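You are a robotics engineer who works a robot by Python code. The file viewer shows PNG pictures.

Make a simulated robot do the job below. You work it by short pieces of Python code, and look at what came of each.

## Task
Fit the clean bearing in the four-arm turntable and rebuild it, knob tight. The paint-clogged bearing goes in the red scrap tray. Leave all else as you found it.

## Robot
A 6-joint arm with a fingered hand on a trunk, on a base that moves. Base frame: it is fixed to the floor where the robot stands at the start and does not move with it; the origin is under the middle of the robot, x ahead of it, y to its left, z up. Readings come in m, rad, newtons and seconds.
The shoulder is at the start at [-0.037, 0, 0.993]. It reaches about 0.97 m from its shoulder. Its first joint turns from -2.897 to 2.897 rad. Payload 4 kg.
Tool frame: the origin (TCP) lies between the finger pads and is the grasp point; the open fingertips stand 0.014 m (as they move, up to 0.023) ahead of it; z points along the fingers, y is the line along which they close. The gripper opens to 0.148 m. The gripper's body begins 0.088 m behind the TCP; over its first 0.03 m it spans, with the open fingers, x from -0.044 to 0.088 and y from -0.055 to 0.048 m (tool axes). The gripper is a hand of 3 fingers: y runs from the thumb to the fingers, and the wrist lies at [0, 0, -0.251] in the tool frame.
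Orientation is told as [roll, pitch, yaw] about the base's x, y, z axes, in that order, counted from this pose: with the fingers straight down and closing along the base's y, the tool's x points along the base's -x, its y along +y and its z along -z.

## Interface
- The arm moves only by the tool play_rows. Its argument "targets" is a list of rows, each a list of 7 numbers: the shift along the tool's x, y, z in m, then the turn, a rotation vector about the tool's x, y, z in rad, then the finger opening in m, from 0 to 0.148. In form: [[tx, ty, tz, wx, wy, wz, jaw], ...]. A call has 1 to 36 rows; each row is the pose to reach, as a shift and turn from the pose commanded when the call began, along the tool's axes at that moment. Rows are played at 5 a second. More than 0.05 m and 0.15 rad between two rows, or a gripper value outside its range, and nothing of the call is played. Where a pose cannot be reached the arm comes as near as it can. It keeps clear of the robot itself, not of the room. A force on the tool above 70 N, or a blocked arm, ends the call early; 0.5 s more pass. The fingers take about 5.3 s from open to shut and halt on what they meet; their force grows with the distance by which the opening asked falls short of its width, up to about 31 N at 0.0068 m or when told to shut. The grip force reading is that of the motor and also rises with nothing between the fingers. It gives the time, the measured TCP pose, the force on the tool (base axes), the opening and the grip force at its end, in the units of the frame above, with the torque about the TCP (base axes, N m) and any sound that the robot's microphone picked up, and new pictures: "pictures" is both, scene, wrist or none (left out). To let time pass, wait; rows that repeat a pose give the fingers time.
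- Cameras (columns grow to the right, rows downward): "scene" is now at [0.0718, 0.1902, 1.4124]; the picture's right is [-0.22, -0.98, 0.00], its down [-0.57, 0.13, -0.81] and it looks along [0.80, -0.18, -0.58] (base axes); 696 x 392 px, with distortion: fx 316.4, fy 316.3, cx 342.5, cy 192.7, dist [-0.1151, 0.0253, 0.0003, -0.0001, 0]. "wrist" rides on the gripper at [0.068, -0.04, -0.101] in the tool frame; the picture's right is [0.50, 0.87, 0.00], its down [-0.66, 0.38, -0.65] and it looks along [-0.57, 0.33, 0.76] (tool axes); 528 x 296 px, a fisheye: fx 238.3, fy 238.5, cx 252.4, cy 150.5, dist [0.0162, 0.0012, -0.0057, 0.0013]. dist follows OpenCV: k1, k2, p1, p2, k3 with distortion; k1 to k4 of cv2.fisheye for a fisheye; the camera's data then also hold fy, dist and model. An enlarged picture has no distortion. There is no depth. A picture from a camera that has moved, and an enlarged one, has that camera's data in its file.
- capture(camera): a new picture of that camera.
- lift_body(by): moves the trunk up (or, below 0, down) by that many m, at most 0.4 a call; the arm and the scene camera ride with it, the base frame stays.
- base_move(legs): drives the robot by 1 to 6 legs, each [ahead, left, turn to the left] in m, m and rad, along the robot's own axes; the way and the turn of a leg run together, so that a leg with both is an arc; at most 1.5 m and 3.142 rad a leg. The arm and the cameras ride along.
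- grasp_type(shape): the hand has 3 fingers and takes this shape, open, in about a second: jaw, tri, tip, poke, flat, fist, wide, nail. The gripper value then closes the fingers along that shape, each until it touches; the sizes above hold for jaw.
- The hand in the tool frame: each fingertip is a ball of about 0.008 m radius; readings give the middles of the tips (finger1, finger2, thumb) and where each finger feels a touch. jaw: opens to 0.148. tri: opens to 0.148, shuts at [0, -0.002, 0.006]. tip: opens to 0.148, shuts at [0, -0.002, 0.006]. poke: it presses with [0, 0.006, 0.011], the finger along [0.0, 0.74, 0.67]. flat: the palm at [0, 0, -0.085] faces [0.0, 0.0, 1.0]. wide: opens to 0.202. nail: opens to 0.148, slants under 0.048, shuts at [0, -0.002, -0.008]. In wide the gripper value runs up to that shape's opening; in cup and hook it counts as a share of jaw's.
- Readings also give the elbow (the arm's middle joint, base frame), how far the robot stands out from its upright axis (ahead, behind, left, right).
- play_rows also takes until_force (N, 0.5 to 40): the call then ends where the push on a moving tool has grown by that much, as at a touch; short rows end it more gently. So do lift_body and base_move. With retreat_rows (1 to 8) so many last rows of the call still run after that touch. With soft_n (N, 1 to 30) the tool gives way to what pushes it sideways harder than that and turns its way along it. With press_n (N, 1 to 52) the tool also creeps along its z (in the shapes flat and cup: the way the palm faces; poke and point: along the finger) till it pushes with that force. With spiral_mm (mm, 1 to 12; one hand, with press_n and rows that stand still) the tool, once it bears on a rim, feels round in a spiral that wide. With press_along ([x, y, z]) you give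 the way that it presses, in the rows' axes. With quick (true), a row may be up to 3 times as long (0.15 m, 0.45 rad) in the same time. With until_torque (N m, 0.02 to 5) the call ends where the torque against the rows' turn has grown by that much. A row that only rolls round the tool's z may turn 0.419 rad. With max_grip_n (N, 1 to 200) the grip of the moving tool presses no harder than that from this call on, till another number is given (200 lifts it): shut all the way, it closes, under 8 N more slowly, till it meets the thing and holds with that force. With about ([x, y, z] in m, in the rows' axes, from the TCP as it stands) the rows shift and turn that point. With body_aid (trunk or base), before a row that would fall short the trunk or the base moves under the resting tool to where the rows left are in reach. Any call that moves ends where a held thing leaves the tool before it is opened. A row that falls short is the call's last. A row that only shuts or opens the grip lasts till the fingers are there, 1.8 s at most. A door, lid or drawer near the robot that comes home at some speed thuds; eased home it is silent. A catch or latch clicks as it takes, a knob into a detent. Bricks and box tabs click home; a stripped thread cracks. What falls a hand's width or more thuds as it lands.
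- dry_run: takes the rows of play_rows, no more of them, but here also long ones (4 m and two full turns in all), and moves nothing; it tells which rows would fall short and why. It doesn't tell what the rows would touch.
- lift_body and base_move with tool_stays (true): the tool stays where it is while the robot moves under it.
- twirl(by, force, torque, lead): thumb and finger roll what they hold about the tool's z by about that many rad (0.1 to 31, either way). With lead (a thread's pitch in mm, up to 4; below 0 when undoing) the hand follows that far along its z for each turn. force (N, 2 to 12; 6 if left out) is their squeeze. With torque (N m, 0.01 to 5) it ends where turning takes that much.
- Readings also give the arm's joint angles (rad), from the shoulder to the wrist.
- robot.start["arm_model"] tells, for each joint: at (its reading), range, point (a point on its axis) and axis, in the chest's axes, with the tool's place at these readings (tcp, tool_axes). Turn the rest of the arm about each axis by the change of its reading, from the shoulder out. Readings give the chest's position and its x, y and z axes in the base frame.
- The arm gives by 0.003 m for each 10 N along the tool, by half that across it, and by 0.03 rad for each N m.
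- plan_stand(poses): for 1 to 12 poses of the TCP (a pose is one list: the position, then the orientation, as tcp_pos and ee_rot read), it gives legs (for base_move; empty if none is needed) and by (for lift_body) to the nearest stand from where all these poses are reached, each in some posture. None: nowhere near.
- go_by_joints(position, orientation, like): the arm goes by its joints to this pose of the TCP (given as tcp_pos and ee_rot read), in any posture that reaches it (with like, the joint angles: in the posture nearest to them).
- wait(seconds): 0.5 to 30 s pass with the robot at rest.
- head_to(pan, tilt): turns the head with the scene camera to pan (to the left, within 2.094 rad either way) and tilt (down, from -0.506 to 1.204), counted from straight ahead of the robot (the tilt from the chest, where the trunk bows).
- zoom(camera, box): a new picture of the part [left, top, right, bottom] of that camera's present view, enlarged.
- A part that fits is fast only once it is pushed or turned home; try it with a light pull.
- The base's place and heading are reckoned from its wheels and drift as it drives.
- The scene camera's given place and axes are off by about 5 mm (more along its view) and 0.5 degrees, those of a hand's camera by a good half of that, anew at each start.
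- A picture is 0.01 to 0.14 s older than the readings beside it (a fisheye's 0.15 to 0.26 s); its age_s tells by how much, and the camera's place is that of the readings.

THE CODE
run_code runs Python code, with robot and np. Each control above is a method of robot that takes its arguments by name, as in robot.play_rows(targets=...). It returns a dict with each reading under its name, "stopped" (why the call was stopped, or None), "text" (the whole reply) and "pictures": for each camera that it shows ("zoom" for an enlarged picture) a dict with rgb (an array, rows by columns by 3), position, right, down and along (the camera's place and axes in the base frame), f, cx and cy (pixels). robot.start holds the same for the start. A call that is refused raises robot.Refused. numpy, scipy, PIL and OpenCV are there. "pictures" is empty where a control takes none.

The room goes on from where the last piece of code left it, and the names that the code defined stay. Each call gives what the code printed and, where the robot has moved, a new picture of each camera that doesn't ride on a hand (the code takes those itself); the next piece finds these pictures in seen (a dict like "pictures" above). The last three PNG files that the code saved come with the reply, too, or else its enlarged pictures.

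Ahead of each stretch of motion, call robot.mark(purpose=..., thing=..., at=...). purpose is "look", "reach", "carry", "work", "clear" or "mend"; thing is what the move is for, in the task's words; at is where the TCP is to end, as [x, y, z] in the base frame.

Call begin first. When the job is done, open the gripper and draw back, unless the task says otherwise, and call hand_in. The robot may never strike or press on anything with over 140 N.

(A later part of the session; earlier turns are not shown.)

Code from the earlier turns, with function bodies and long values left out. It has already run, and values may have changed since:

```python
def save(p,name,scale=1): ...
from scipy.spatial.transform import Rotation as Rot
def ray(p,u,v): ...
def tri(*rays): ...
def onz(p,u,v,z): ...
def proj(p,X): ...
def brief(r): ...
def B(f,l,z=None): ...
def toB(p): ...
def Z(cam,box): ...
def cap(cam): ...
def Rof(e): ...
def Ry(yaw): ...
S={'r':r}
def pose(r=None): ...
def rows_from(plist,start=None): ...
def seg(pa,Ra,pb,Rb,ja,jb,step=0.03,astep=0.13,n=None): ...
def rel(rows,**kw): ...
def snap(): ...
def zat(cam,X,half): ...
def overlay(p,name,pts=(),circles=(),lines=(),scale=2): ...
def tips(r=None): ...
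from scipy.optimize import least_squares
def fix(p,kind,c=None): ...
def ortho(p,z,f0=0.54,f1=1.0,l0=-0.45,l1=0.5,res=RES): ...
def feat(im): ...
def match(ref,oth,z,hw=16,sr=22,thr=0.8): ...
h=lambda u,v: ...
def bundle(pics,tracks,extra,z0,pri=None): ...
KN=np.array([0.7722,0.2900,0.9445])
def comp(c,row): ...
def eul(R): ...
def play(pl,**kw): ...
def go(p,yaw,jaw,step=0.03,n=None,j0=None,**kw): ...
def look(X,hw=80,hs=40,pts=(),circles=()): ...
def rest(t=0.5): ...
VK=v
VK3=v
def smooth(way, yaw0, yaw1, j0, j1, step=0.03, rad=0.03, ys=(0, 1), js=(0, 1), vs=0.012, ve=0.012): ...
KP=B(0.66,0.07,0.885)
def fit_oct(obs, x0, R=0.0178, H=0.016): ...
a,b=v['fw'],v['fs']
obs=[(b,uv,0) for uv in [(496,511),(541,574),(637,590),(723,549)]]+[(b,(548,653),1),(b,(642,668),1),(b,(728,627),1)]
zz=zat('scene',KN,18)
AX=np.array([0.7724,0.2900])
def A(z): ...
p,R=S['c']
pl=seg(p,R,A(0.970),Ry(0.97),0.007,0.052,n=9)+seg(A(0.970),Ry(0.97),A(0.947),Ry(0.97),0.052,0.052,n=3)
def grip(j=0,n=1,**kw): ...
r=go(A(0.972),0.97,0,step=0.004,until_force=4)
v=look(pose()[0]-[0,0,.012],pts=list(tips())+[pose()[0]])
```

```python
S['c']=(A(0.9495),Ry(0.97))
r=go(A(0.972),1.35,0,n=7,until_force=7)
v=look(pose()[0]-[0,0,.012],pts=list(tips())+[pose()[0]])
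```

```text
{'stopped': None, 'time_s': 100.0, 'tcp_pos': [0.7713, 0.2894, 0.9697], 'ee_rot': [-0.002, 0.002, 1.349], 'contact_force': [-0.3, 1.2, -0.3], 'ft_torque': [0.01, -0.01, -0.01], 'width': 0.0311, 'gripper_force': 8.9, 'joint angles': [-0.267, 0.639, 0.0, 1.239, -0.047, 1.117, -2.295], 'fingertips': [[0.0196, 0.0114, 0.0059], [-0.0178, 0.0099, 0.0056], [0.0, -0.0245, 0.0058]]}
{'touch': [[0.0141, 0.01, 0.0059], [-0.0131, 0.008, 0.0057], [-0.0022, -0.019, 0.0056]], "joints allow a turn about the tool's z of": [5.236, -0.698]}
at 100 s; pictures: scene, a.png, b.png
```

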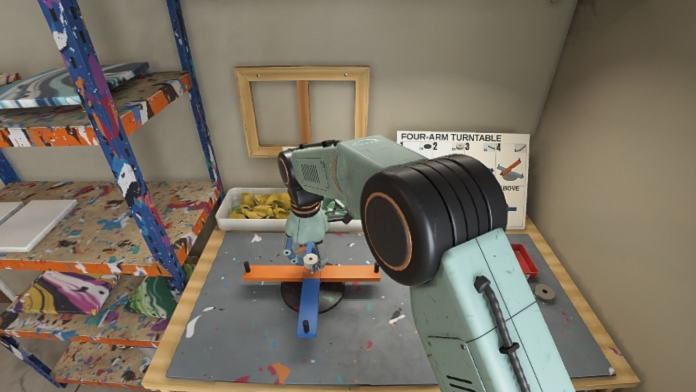

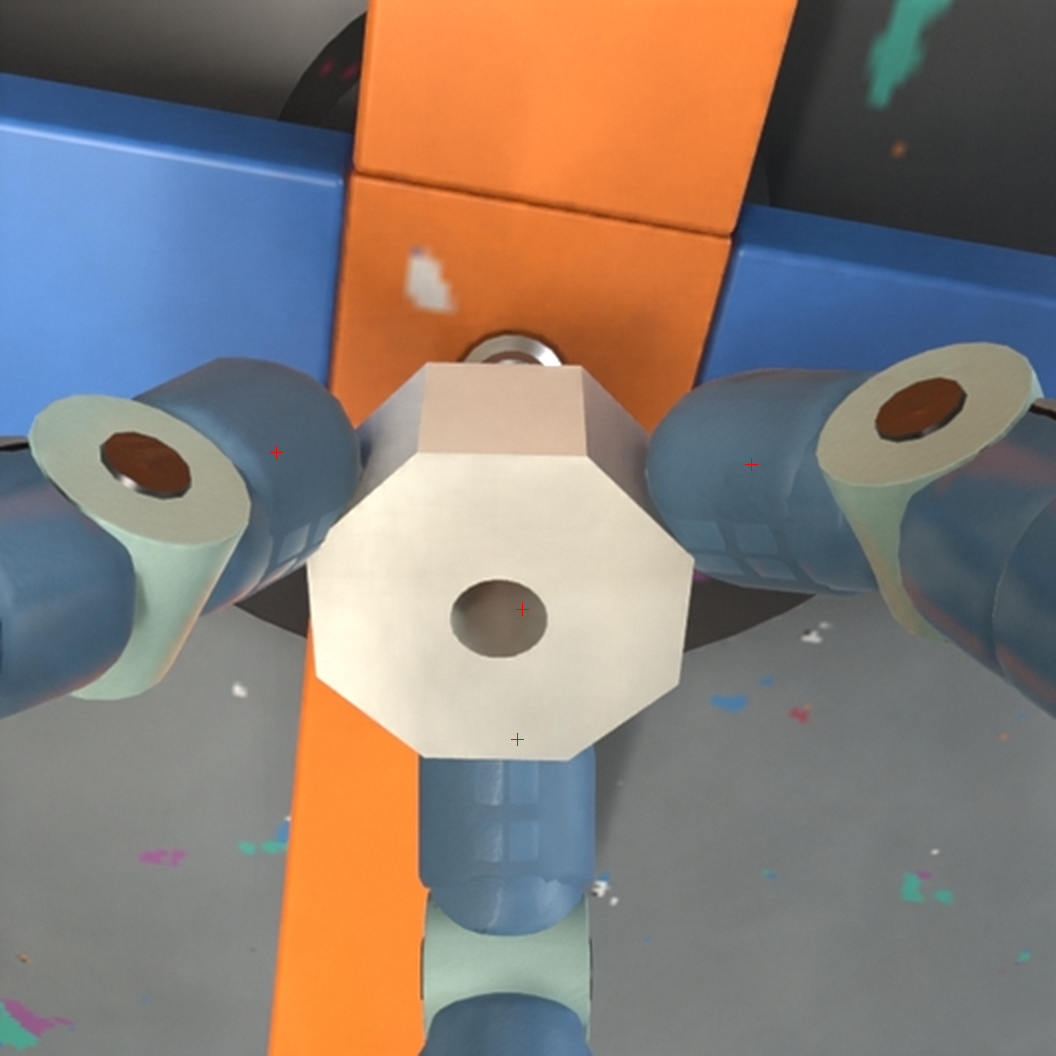

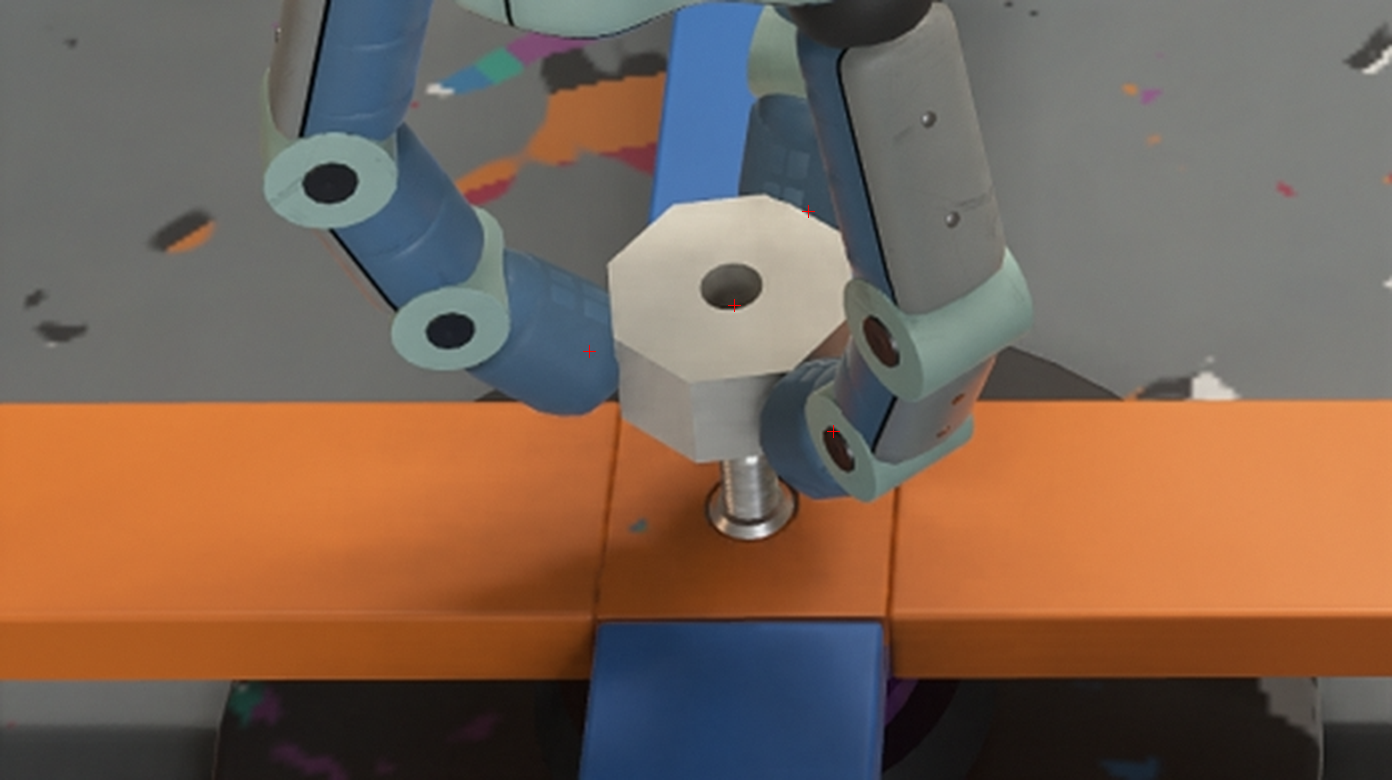

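```python
p=S['c'][0]
pl=smooth([p,[KP[0],KP[1],0.975],[KP[0],KP[1],0.895]],1.35,0.7,0,0,ys=(0.0,0.8),rad=0.06,vs=0.01,ve=0.008,step=0.028)
r=play(pl)
if not r['stopped']:
    r=go([KP[0],KP[1],0.879],0.7,0,step=0.002,until_force=2.5)
v=look(pose()[0],pts=list(tips()))
```

```text
{'stopped': None, 'time_s': 102.8, 'tcp_pos': [0.6474, 0.1451, 0.894], 'ee_rot': [-0.003, 0.001, 0.704], 'contact_force': [0.1, -0.3, -0.1], 'ft_torque': [-0.02, 0.04, -0.05], 'width': 0.0318, 'gripper_force': 8.1, 'joint angles': [-0.145, 0.354, 0.0, 2.047, -0.042, 0.592, -1.756], 'fingertips': [[0.0184, 0.0119, 0.0069], [-0.0181, 0.0112, 0.0059], [0.0004, -0.0238, 0.0048]]}
{'touch': [[0.0142, 0.0096, 0.0064], [-0.013, 0.0075, 0.0066], [-0.002, -0.0188, 0.006]], "joints allow a turn about the tool's z of": [4.712, -1.222]}
{'stopped': "stopped in row 8: the force on the tool changed by as much as was asked; the commanded pose now lies on the row's line, as far along as the tool got", 'time_s': 104.9, 'tcp_pos': [0.646, 0.1464, 0.8849], 'ee_rot': [-0.001, -0.001, 0.704], 'contact_force': [0.8, -0.4, 1.1], 'ft_torque': [0.01, -0.02, -0.01], 'width': 0.0315, 'gripper_force': 10.4, 'joint angles': [-0.145, 0.374, 0.0, 2.051, -0.042, 0.567, -1.756], 'fingertips': [[0.0186, 0.0126, 0.0048], [-0.0184, 0.0101, 0.0058], [0.0004, -0.0238, 0.0048]]}

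{'touch': [[0.0146, 0.0099, 0.0053], [-0.0124, 0.0074, 0.0061], [-0.002, -0.0191, 0.0047]], "joints allow a turn about the tool's z of": [4.712, -1.222], 'stopped in row 8': "the force on the tool changed by as much as was asked; the commanded pose now lies on the row's line, as far along as the tool got"}
at 105 s; pictures: scene, a.png, b.png
```

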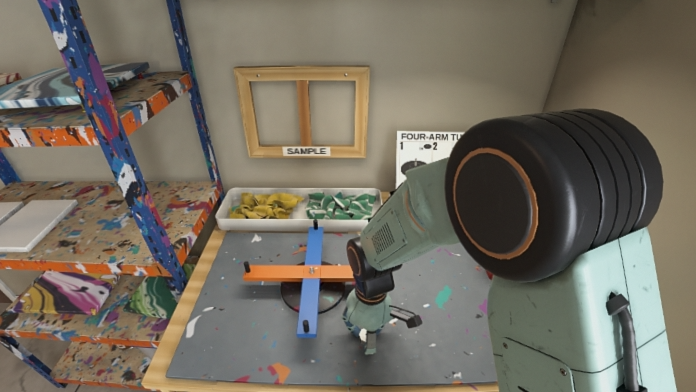

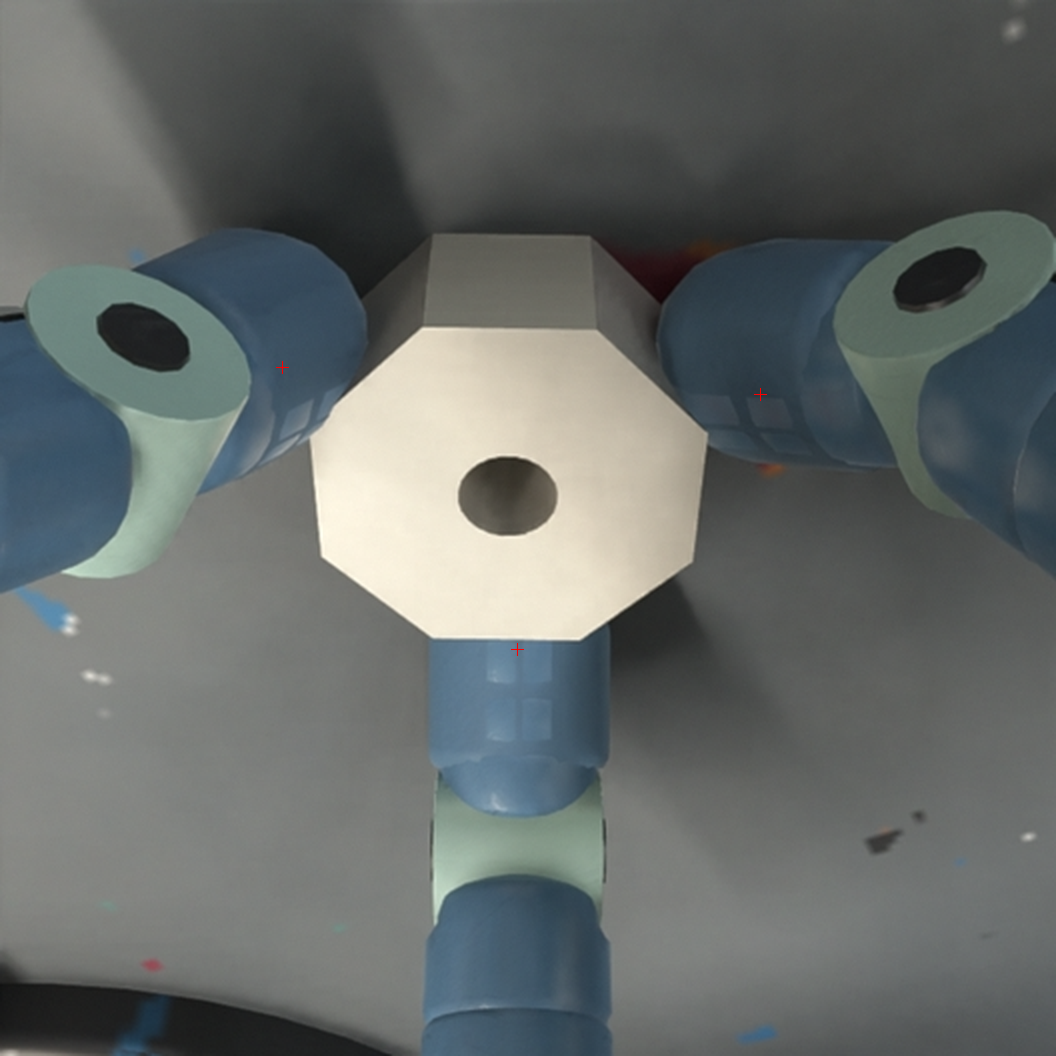

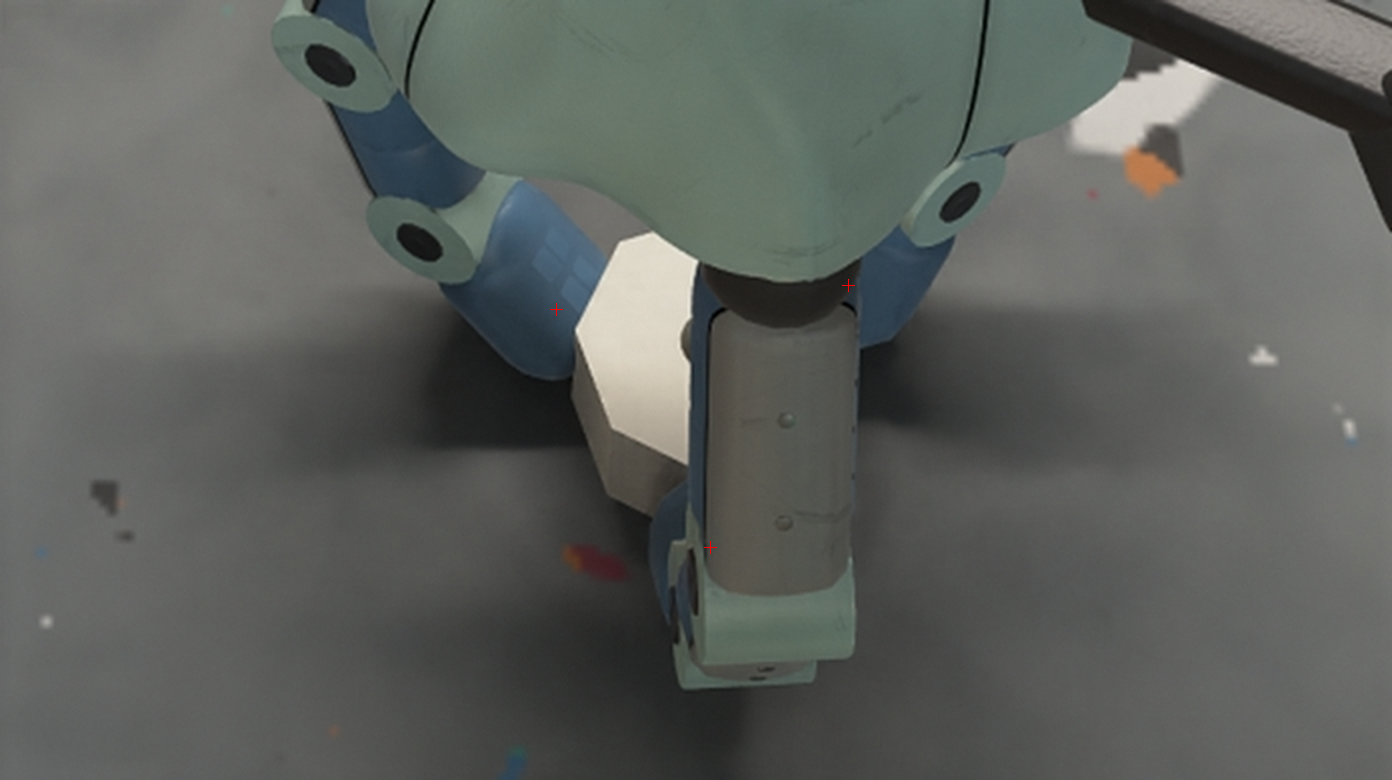

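```python
VP=v
sA=fix(zat('scene',A(0.932),20),'s');overlay(sA,'a.png',pts=[A(0.928),A(0.9414)])
sB=fix(zat('scene',A(0.928),105),'s');overlay(sB,'b.png')
ab=toB(A(0));print(ab)
for z in (0.925,0.98,1.0):
    print(robot.dry_run(targets=rows_from([(KP+[0,0,.11],Ry(0.6),0.08),(B(ab[0]+0.079,ab[1]+0.0087,z),Ry(0.115),0.08)],S['c']))['text'])
```

```text
[0.8006 0.1995 0.    ]
every row is in reach
fingertips at the last pose, as now bent (base frame): [[0.831, 0.315, 0.918], [0.868, 0.318, 0.917], [0.854, 0.282, 0.918]]
every row is in reach
fingertips at the last pose, as now bent (base frame): [[0.831, 0.316, 0.973], [0.868, 0.318, 0.972], [0.854, 0.282, 0.973]]
every row is in reach
fingertips at the last pose, as now bent (base frame): [[0.831, 0.316, 0.993], [0.868, 0.318, 0.992], [0.854, 0.282, 0.993]]
at 105 s; pictures: scene, a.png, b.png
```

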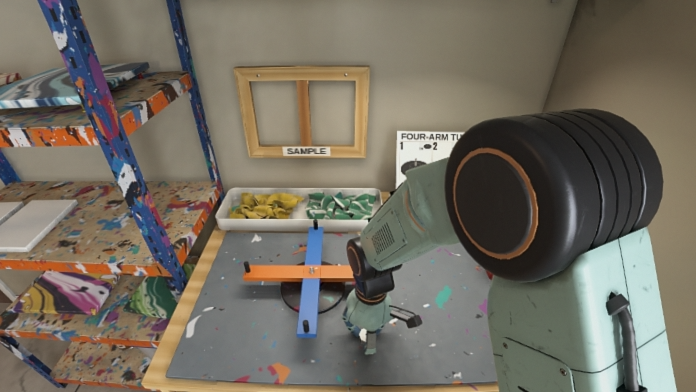

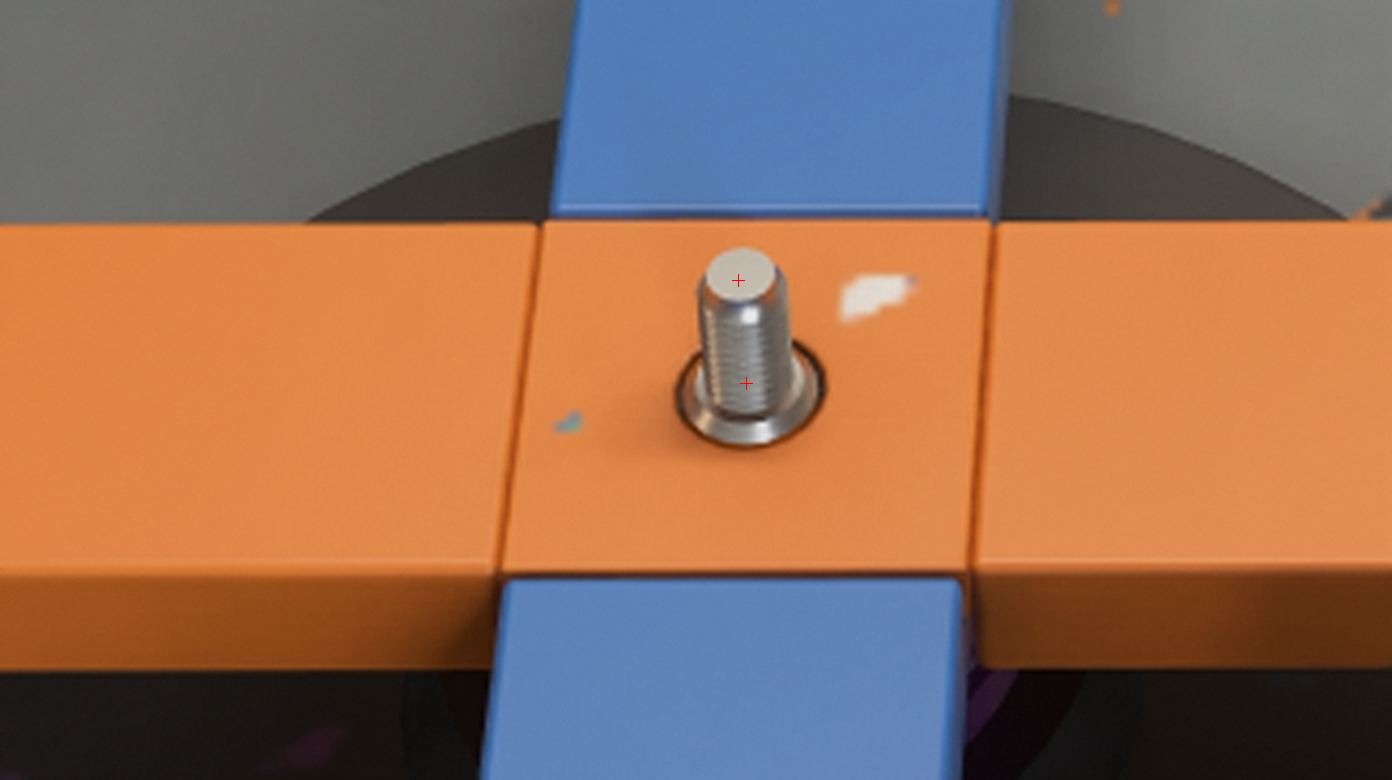

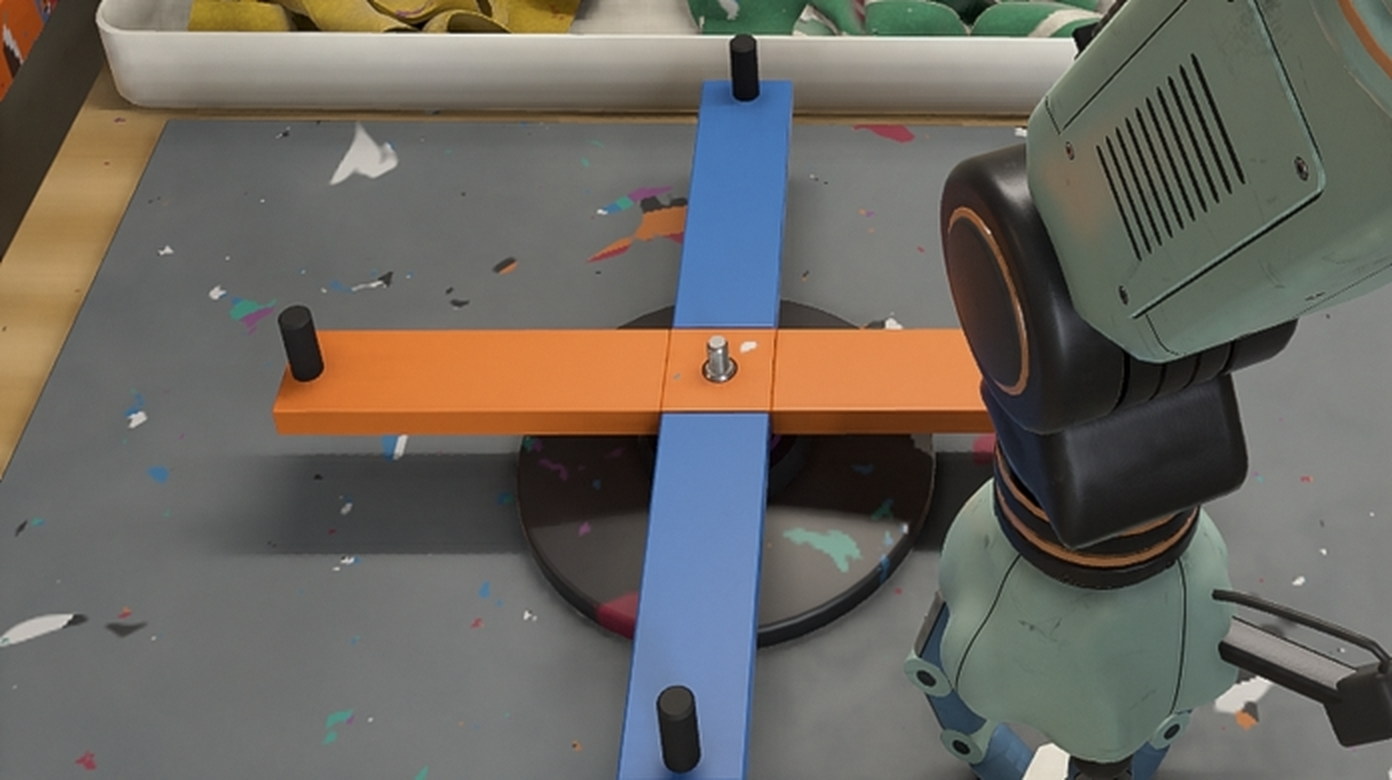

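```python
ZB=0.9268
E=[toB(onz(sB,*h(*uv),ZB)) for uv in [(704,82),(792,81),(619,775),(745,775),(719,370)]];print(np.array(E))
S['c']=(np.array([KP[0],KP[1],0.8852]),Ry(0.7))
robot.mark(purpose='clear',thing='turntable knob',at=[KP[0],KP[1],0.98])
r=grip(0.046)
G=B(ab[0]+0.079,ab[1]+0.0008+0.0087,0.9275)
robot.mark(purpose='reach',thing='turntable arms (blue bar with the orange bar on it)',at=G.tolist())
p=S['c'][0]
pl=smooth([p,[p[0],p[1],0.99],[G[0],G[1],0.985],[G[0],G[1],0.953]],0.7,0.122,0.046,0.082,ys=(0.2,0.85),js=(0.05,0.85),rad=0.04,vs=0.008,ve=0.008,step=0.033)
r=play(pl)
v=look(G+[-.03,0,0],hw=125,hs=55,pts=[[t[0],t[1],ZB] for t in tips()])
```

```text
[[0.9636 0.2209 0.9268]
 [0.9648 0.1817 0.9268]
 [0.6383 0.2161 0.9268]
 [0.6388 0.1767 0.9268]
 [0.8002 0.1994 0.9268]]
{'stopped': None, 'time_s': 106.0, 'tcp_pos': [0.646, 0.1465, 0.8848], 'ee_rot': [-0.003, -0.001, 0.704], 'contact_force': [-0.5, 0.1, 0.7], 'ft_torque': [0.02, -0.01, -0.01], 'width': 0.048, 'gripper_force': 0.1, 'joint angles': [-0.145, 0.374, 0.0, 2.051, -0.044, 0.567, -1.756], 'fingertips': [[0.0271, 0.0157, 0.0058], [-0.0282, 0.0159, 0.006], [-0.0006, -0.0312, 0.0055]]}
{'mean force': [0.0, 0.09, 0.76], "joints allow a turn about the tool's z of": [4.712, -1.222]}
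{'stopped': None, 'time_s': 109.4, 'tcp_pos': [0.8493, 0.3091, 0.9508], 'ee_rot': [-0.001, -0.003, 0.119], 'contact_force': [0.7, 0.1, 0.1], 'ft_torque': [0.01, -0.02, -0.01], 'width': 0.0813, 'gripper_force': 0.1, 'joint angles': [-0.223, 0.935, 0.0, 0.714, -0.035, 1.342, -1.122], 'fingertips': [[0.0418, 0.0238, 0.0056], [-0.043, 0.0242, 0.0057], [-0.0003, -0.0486, 0.006]]}
{"joints allow a turn about the tool's z of": [4.014, -1.745]}
at 109 s; pictures: scene, a.png, b.png
```

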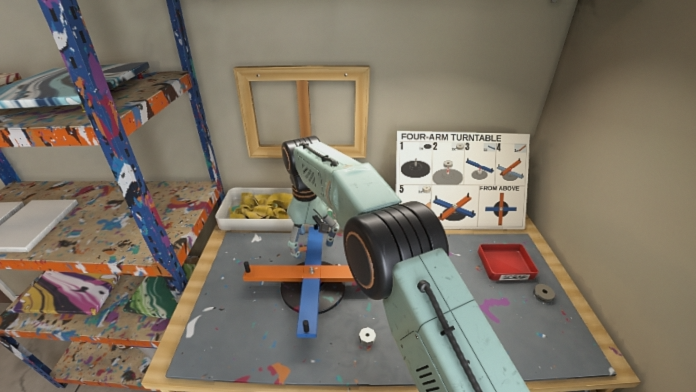

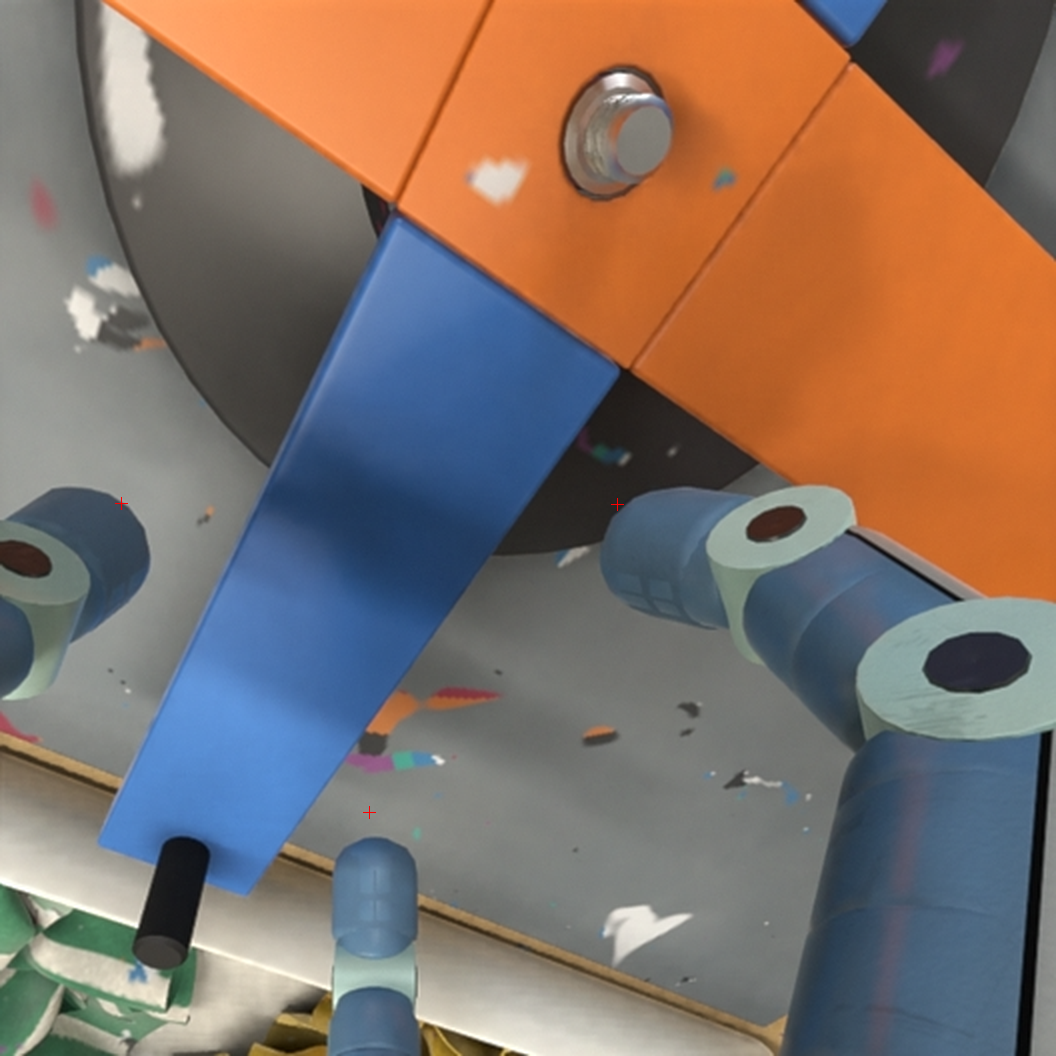

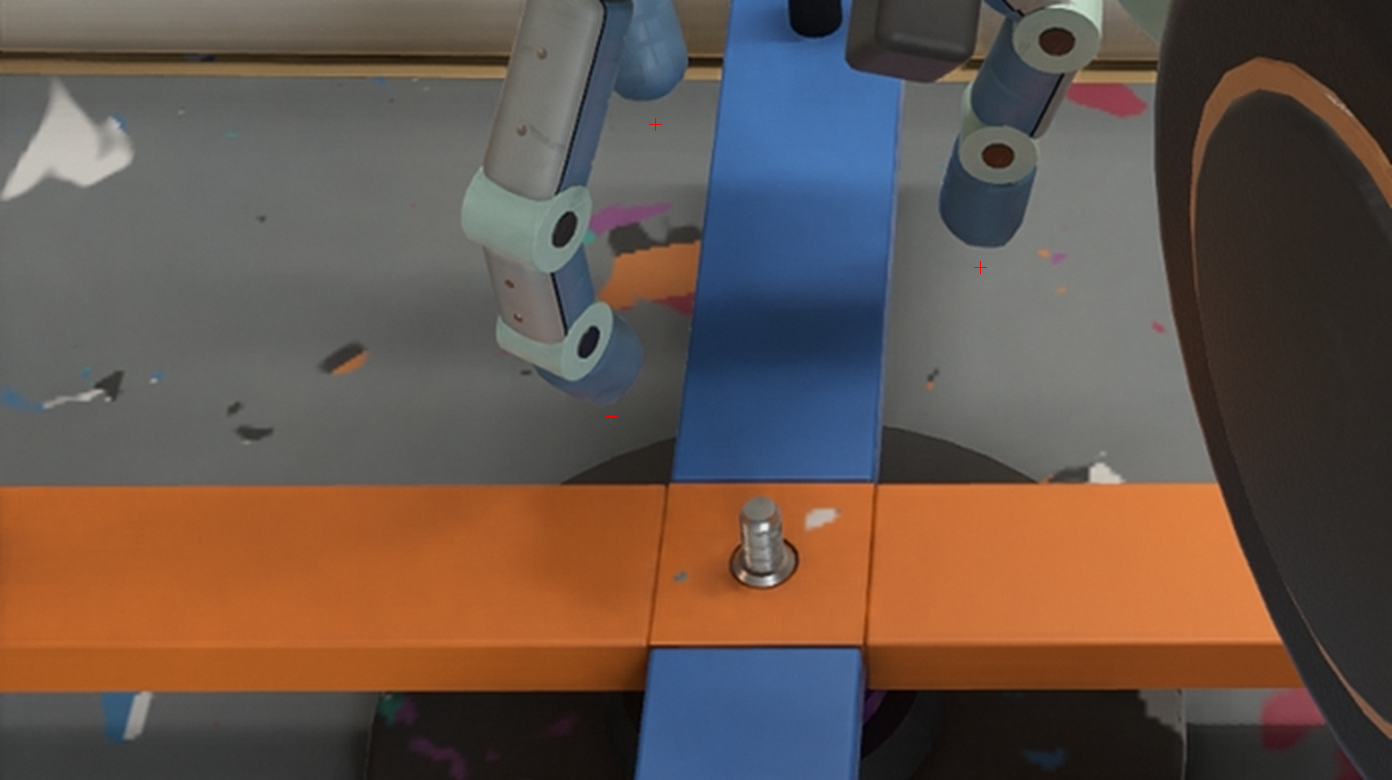

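```python
r=go(G+[0,0,0.0015],0.13,0.078,step=0.008,until_force=4)
if not r['stopped']: r=grip(0,1,max_grip_n=200)
v=look(G+[-.03,0,0],hw=125,hs=55,pts=list(tips()))
```

```text
{'stopped': None, 'time_s': 110.7, 'tcp_pos': [0.8489, 0.3084, 0.9277], 'ee_rot': [0.0, -0.002, 0.128], 'contact_force': [-0.3, -0.2, 0.7], 'ft_torque': [-0.01, 0.0, 0.0], 'width': 0.0777, 'gripper_force': 0.0, 'joint angles': [-0.222, 0.951, 0.0, 0.75, -0.037, 1.288, -1.129], 'fingertips': [[0.0394, 0.0223, 0.0056], [-0.041, 0.0226, 0.0058], [0.0, -0.0469, 0.0061]]}
{"joints allow a turn about the tool's z of": [4.014, -1.745]}
{'stopped': None, 'time_s': 112.8, 'tcp_pos': [0.8487, 0.3085, 0.9278], 'ee_rot': [-0.002, -0.002, 0.128], 'contact_force': [0.5, -0.1, 0.7], 'ft_torque': [-0.04, -0.01, -0.03], 'width': 0.0443, 'gripper_force': 31.2, 'joint angles': [-0.223, 0.951, 0.0, 0.75, -0.037, 1.29, -1.127], 'fingertips': [[0.0068, 0.0149, -0.0011], [-0.0067, 0.0154, -0.001], [-0.0006, -0.0353, 0.0042]]}
{'mean force': [0.04, 0.06, 0.02], 'touch': [[0.0061, 0.0097, 0.0024], [-0.0046, 0.01, 0.0031], [0.0001, -0.0305, 0.0045]], "joints allow a turn about the tool's z of": [4.014, -1.745]}
at 113 s; pictures: scene, a.png, b.png
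```

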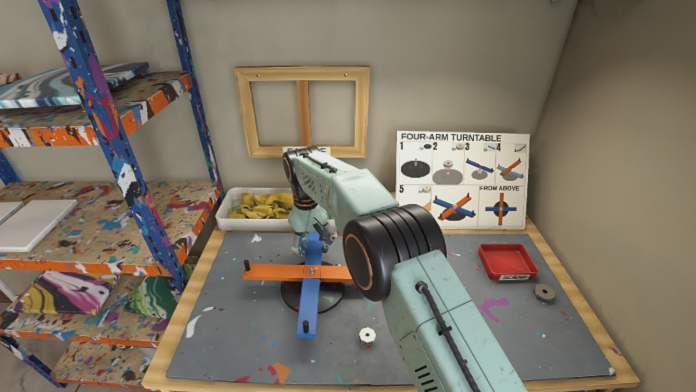

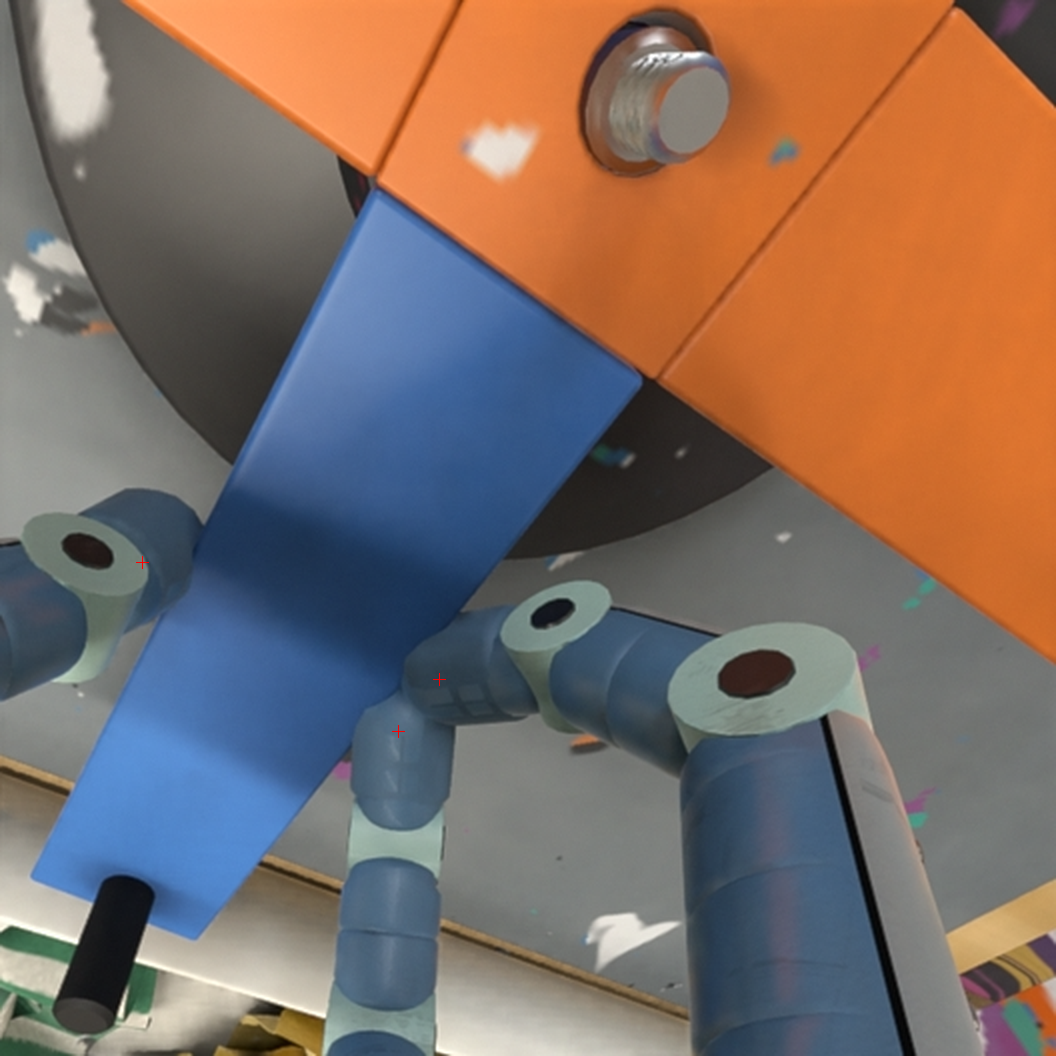

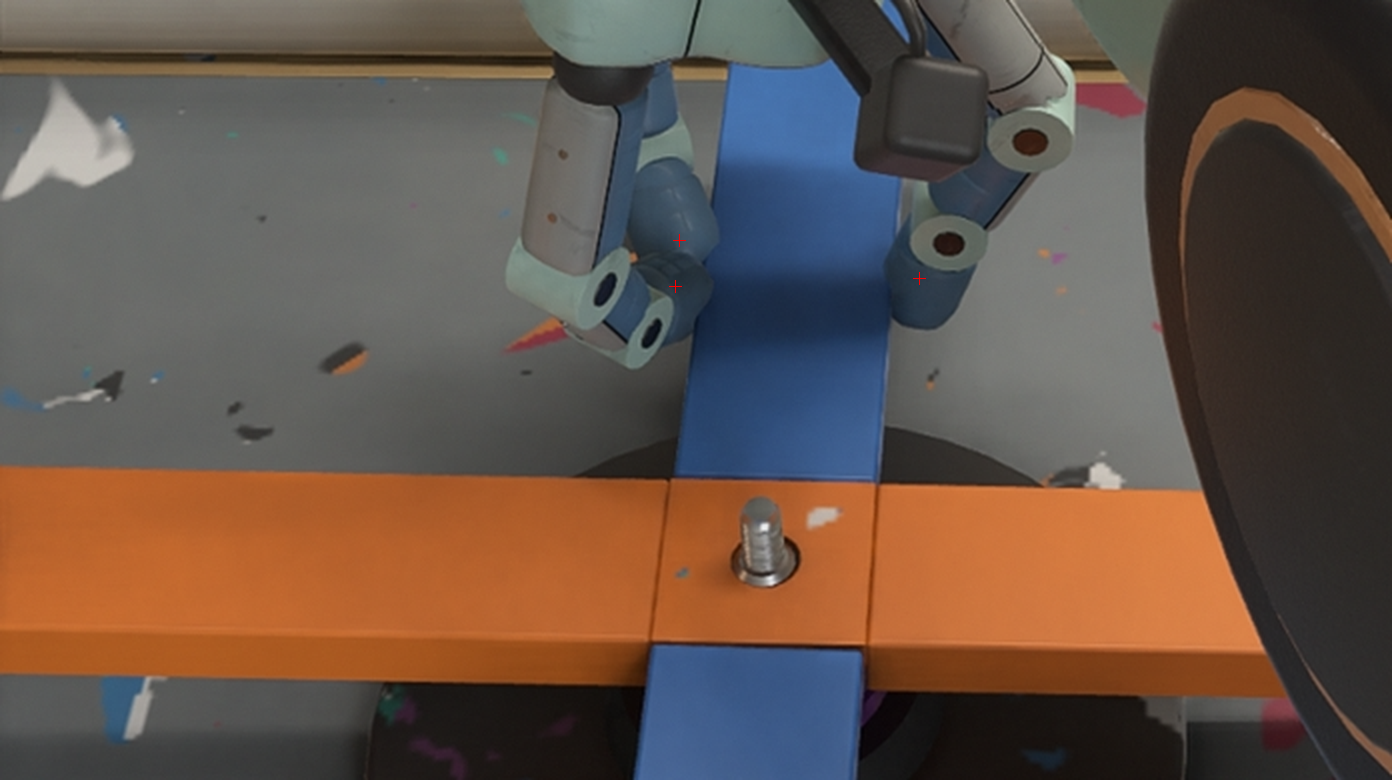

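```python
CA=0.125;YC=CA+np.pi/4
def hubgrip(c,yaw,s,z):
    return np.array([c[0]+s*np.sin(yaw),c[1]-s*np.cos(yaw),z])
robot.mark(purpose='mend',thing='turntable arms (blue bar with the orange bar on it)',at=hubgrip(AX,YC,0.021,0.9275).tolist())
r=grip(0.08)
p=S['c'][0];q=hubgrip(AX,YC,0.026,0.97)
pl=smooth([p,[p[0],p[1],0.972],q,[q[0],q[1],0.952]],0.13,YC,0.08,0.095,ys=(0.22,0.9),rad=0.02,vs=0.008,ve=0.008)
r=play(pl)
v=look(A(0.93),hw=125,hs=55,pts=[[t[0],t[1],ZB] for t in tips()],circles=[([t[0],t[1],ZB],.009) for t in tips()])
```

```text
{'stopped': None, 'time_s': 114.2, 'tcp_pos': [0.8488, 0.3083, 0.9279], 'ee_rot': [0.0, -0.002, 0.128], 'contact_force': [-0.3, -1.3, -1.0], 'ft_torque': [0.0, -0.02, -0.03], 'width': 0.0795, 'gripper_force': 0.0, 'joint angles': [-0.222, 0.951, 0.0, 0.75, -0.037, 1.288, -1.129], 'fingertips': [[0.0395, 0.0241, 0.0055], [-0.0411, 0.0237, 0.0062], [0.0002, -0.048, 0.0056]]}
{'mean force': [0.12, 0.22, -0.46], "joints allow a turn about the tool's z of": [4.014, -1.745]}
{'stopped': None, 'time_s': 116.6, 'tcp_pos': [0.7919, 0.2733, 0.9494], 'ee_rot': [0.001, 0.003, 0.909], 'contact_force': [-0.1, -0.2, 0.0], 'ft_torque': [0.05, 0.0, 0.0], 'width': 0.0931, 'gripper_force': 0.1, 'joint angles': [-0.223, 0.688, 0.0, 1.208, -0.038, 1.101, -1.902], 'fingertips': [[0.0482, 0.0278, 0.0069], [-0.0478, 0.0269, 0.0065], [0.0004, -0.0553, 0.0057]]}
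{"joints allow a turn about the tool's z of": [4.887, -1.047]}
at 117 s; pictures: scene, a.png, b.png
```

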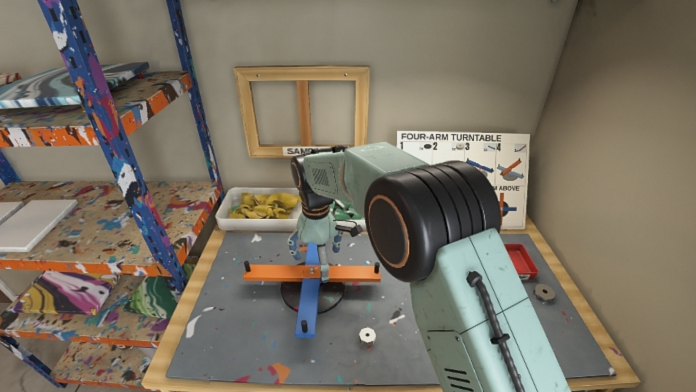

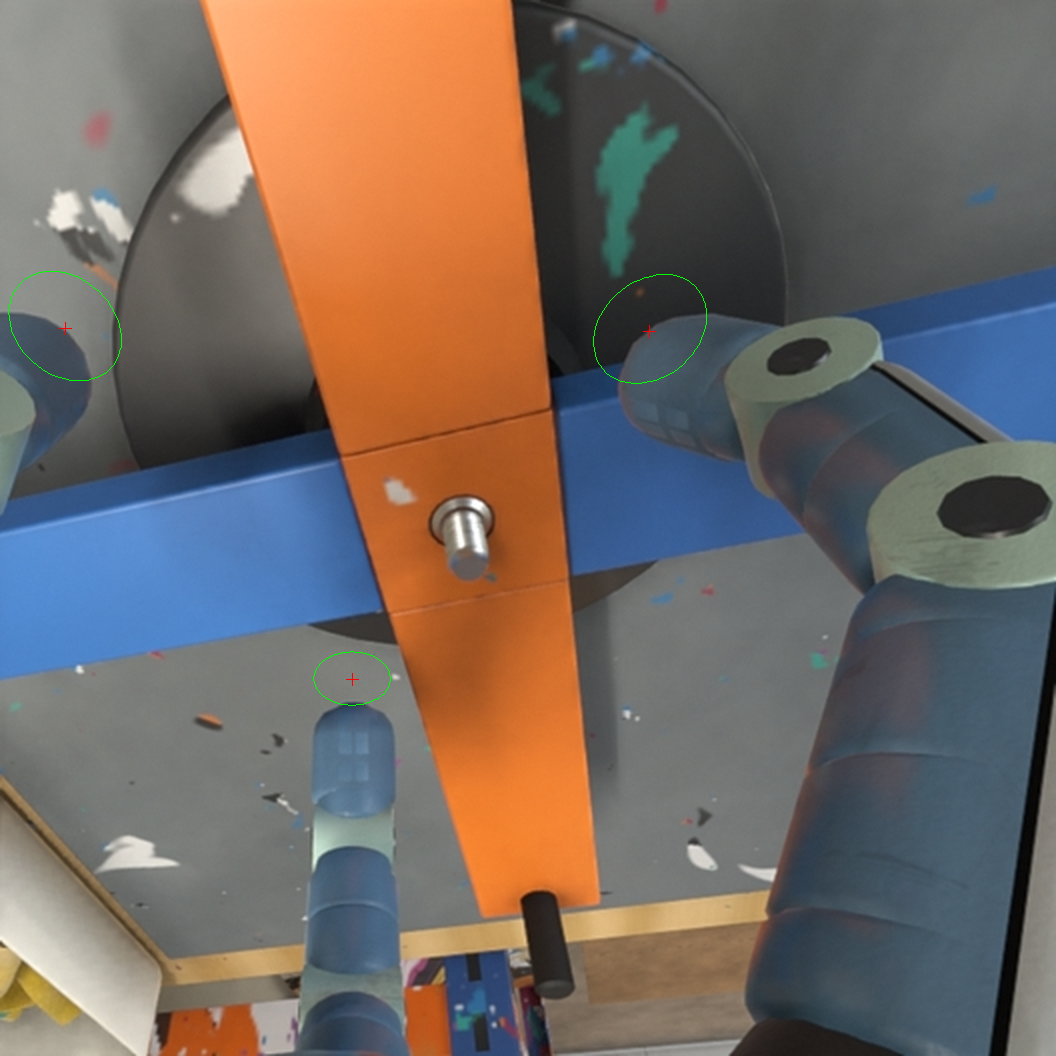

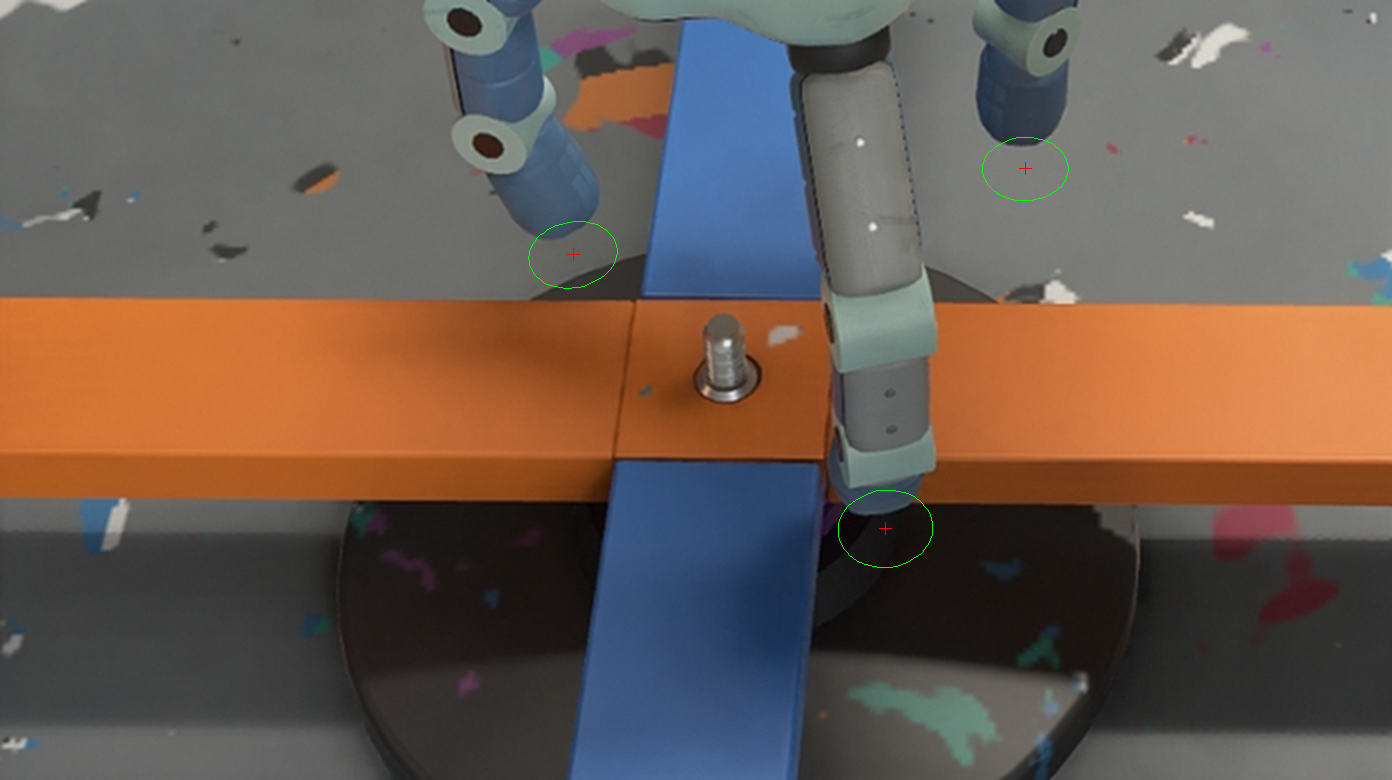

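```python
S['c']=(S['c'][0]+[-0.001,-0.0004,-0.0017],S['c'][1])
YC=0.90
r=go(hubgrip(AX,YC,0.0215,0.9275),YC,0.093,step=0.008,until_force=4)
if not r['stopped']: r=grip(0,1,max_grip_n=8)
v=look(A(0.93),hw=110,hs=50,pts=list(tips()))
```

```text
{'stopped': None, 'time_s': 118.0, 'tcp_pos': [0.7887, 0.2766, 0.9292], 'ee_rot': [-0.002, 0.003, 0.9], 'contact_force': [-0.3, 0.0, -0.8], 'ft_torque': [-0.01, 0.03, 0.0], 'width': 0.093, 'gripper_force': 0.0, 'joint angles': [-0.229, 0.71, 0.0, 1.229, -0.04, 1.056, -1.885], 'fingertips': [[0.0477, 0.0275, 0.0063], [-0.0465, 0.0273, 0.006], [0.0005, -0.0533, 0.0063]]}
{"joints allow a turn about the tool's z of": [4.887, -1.047]}
{'stopped': None, 'time_s': 121.3, 'tcp_pos': [0.7882, 0.2768, 0.9276], 'ee_rot': [0.001, 0.003, 0.901], 'contact_force': [0.1, -0.8, -0.6], 'ft_torque': [-0.02, 0.05, 0.0], 'width': 0.0458, 'gripper_force': 8.5, 'joint angles': [-0.229, 0.712, 0.0, 1.23, -0.04, 1.054, -1.885], 'fingertips': [[0.037, 0.02, 0.0057], [-0.0363, 0.0209, 0.006], [0.0002, -0.0174, 0.0053]]}
{'mean force': [0.12, -0.36, 0.05], 'touch': [[0.0332, 0.0188, 0.0049], [-0.0327, 0.0179, 0.006], [-0.0017, -0.0125, 0.005]], "joints allow a turn about the tool's z of": [4.887, -1.047]}
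at 121 s; pictures: scene, a.png, b.png
```

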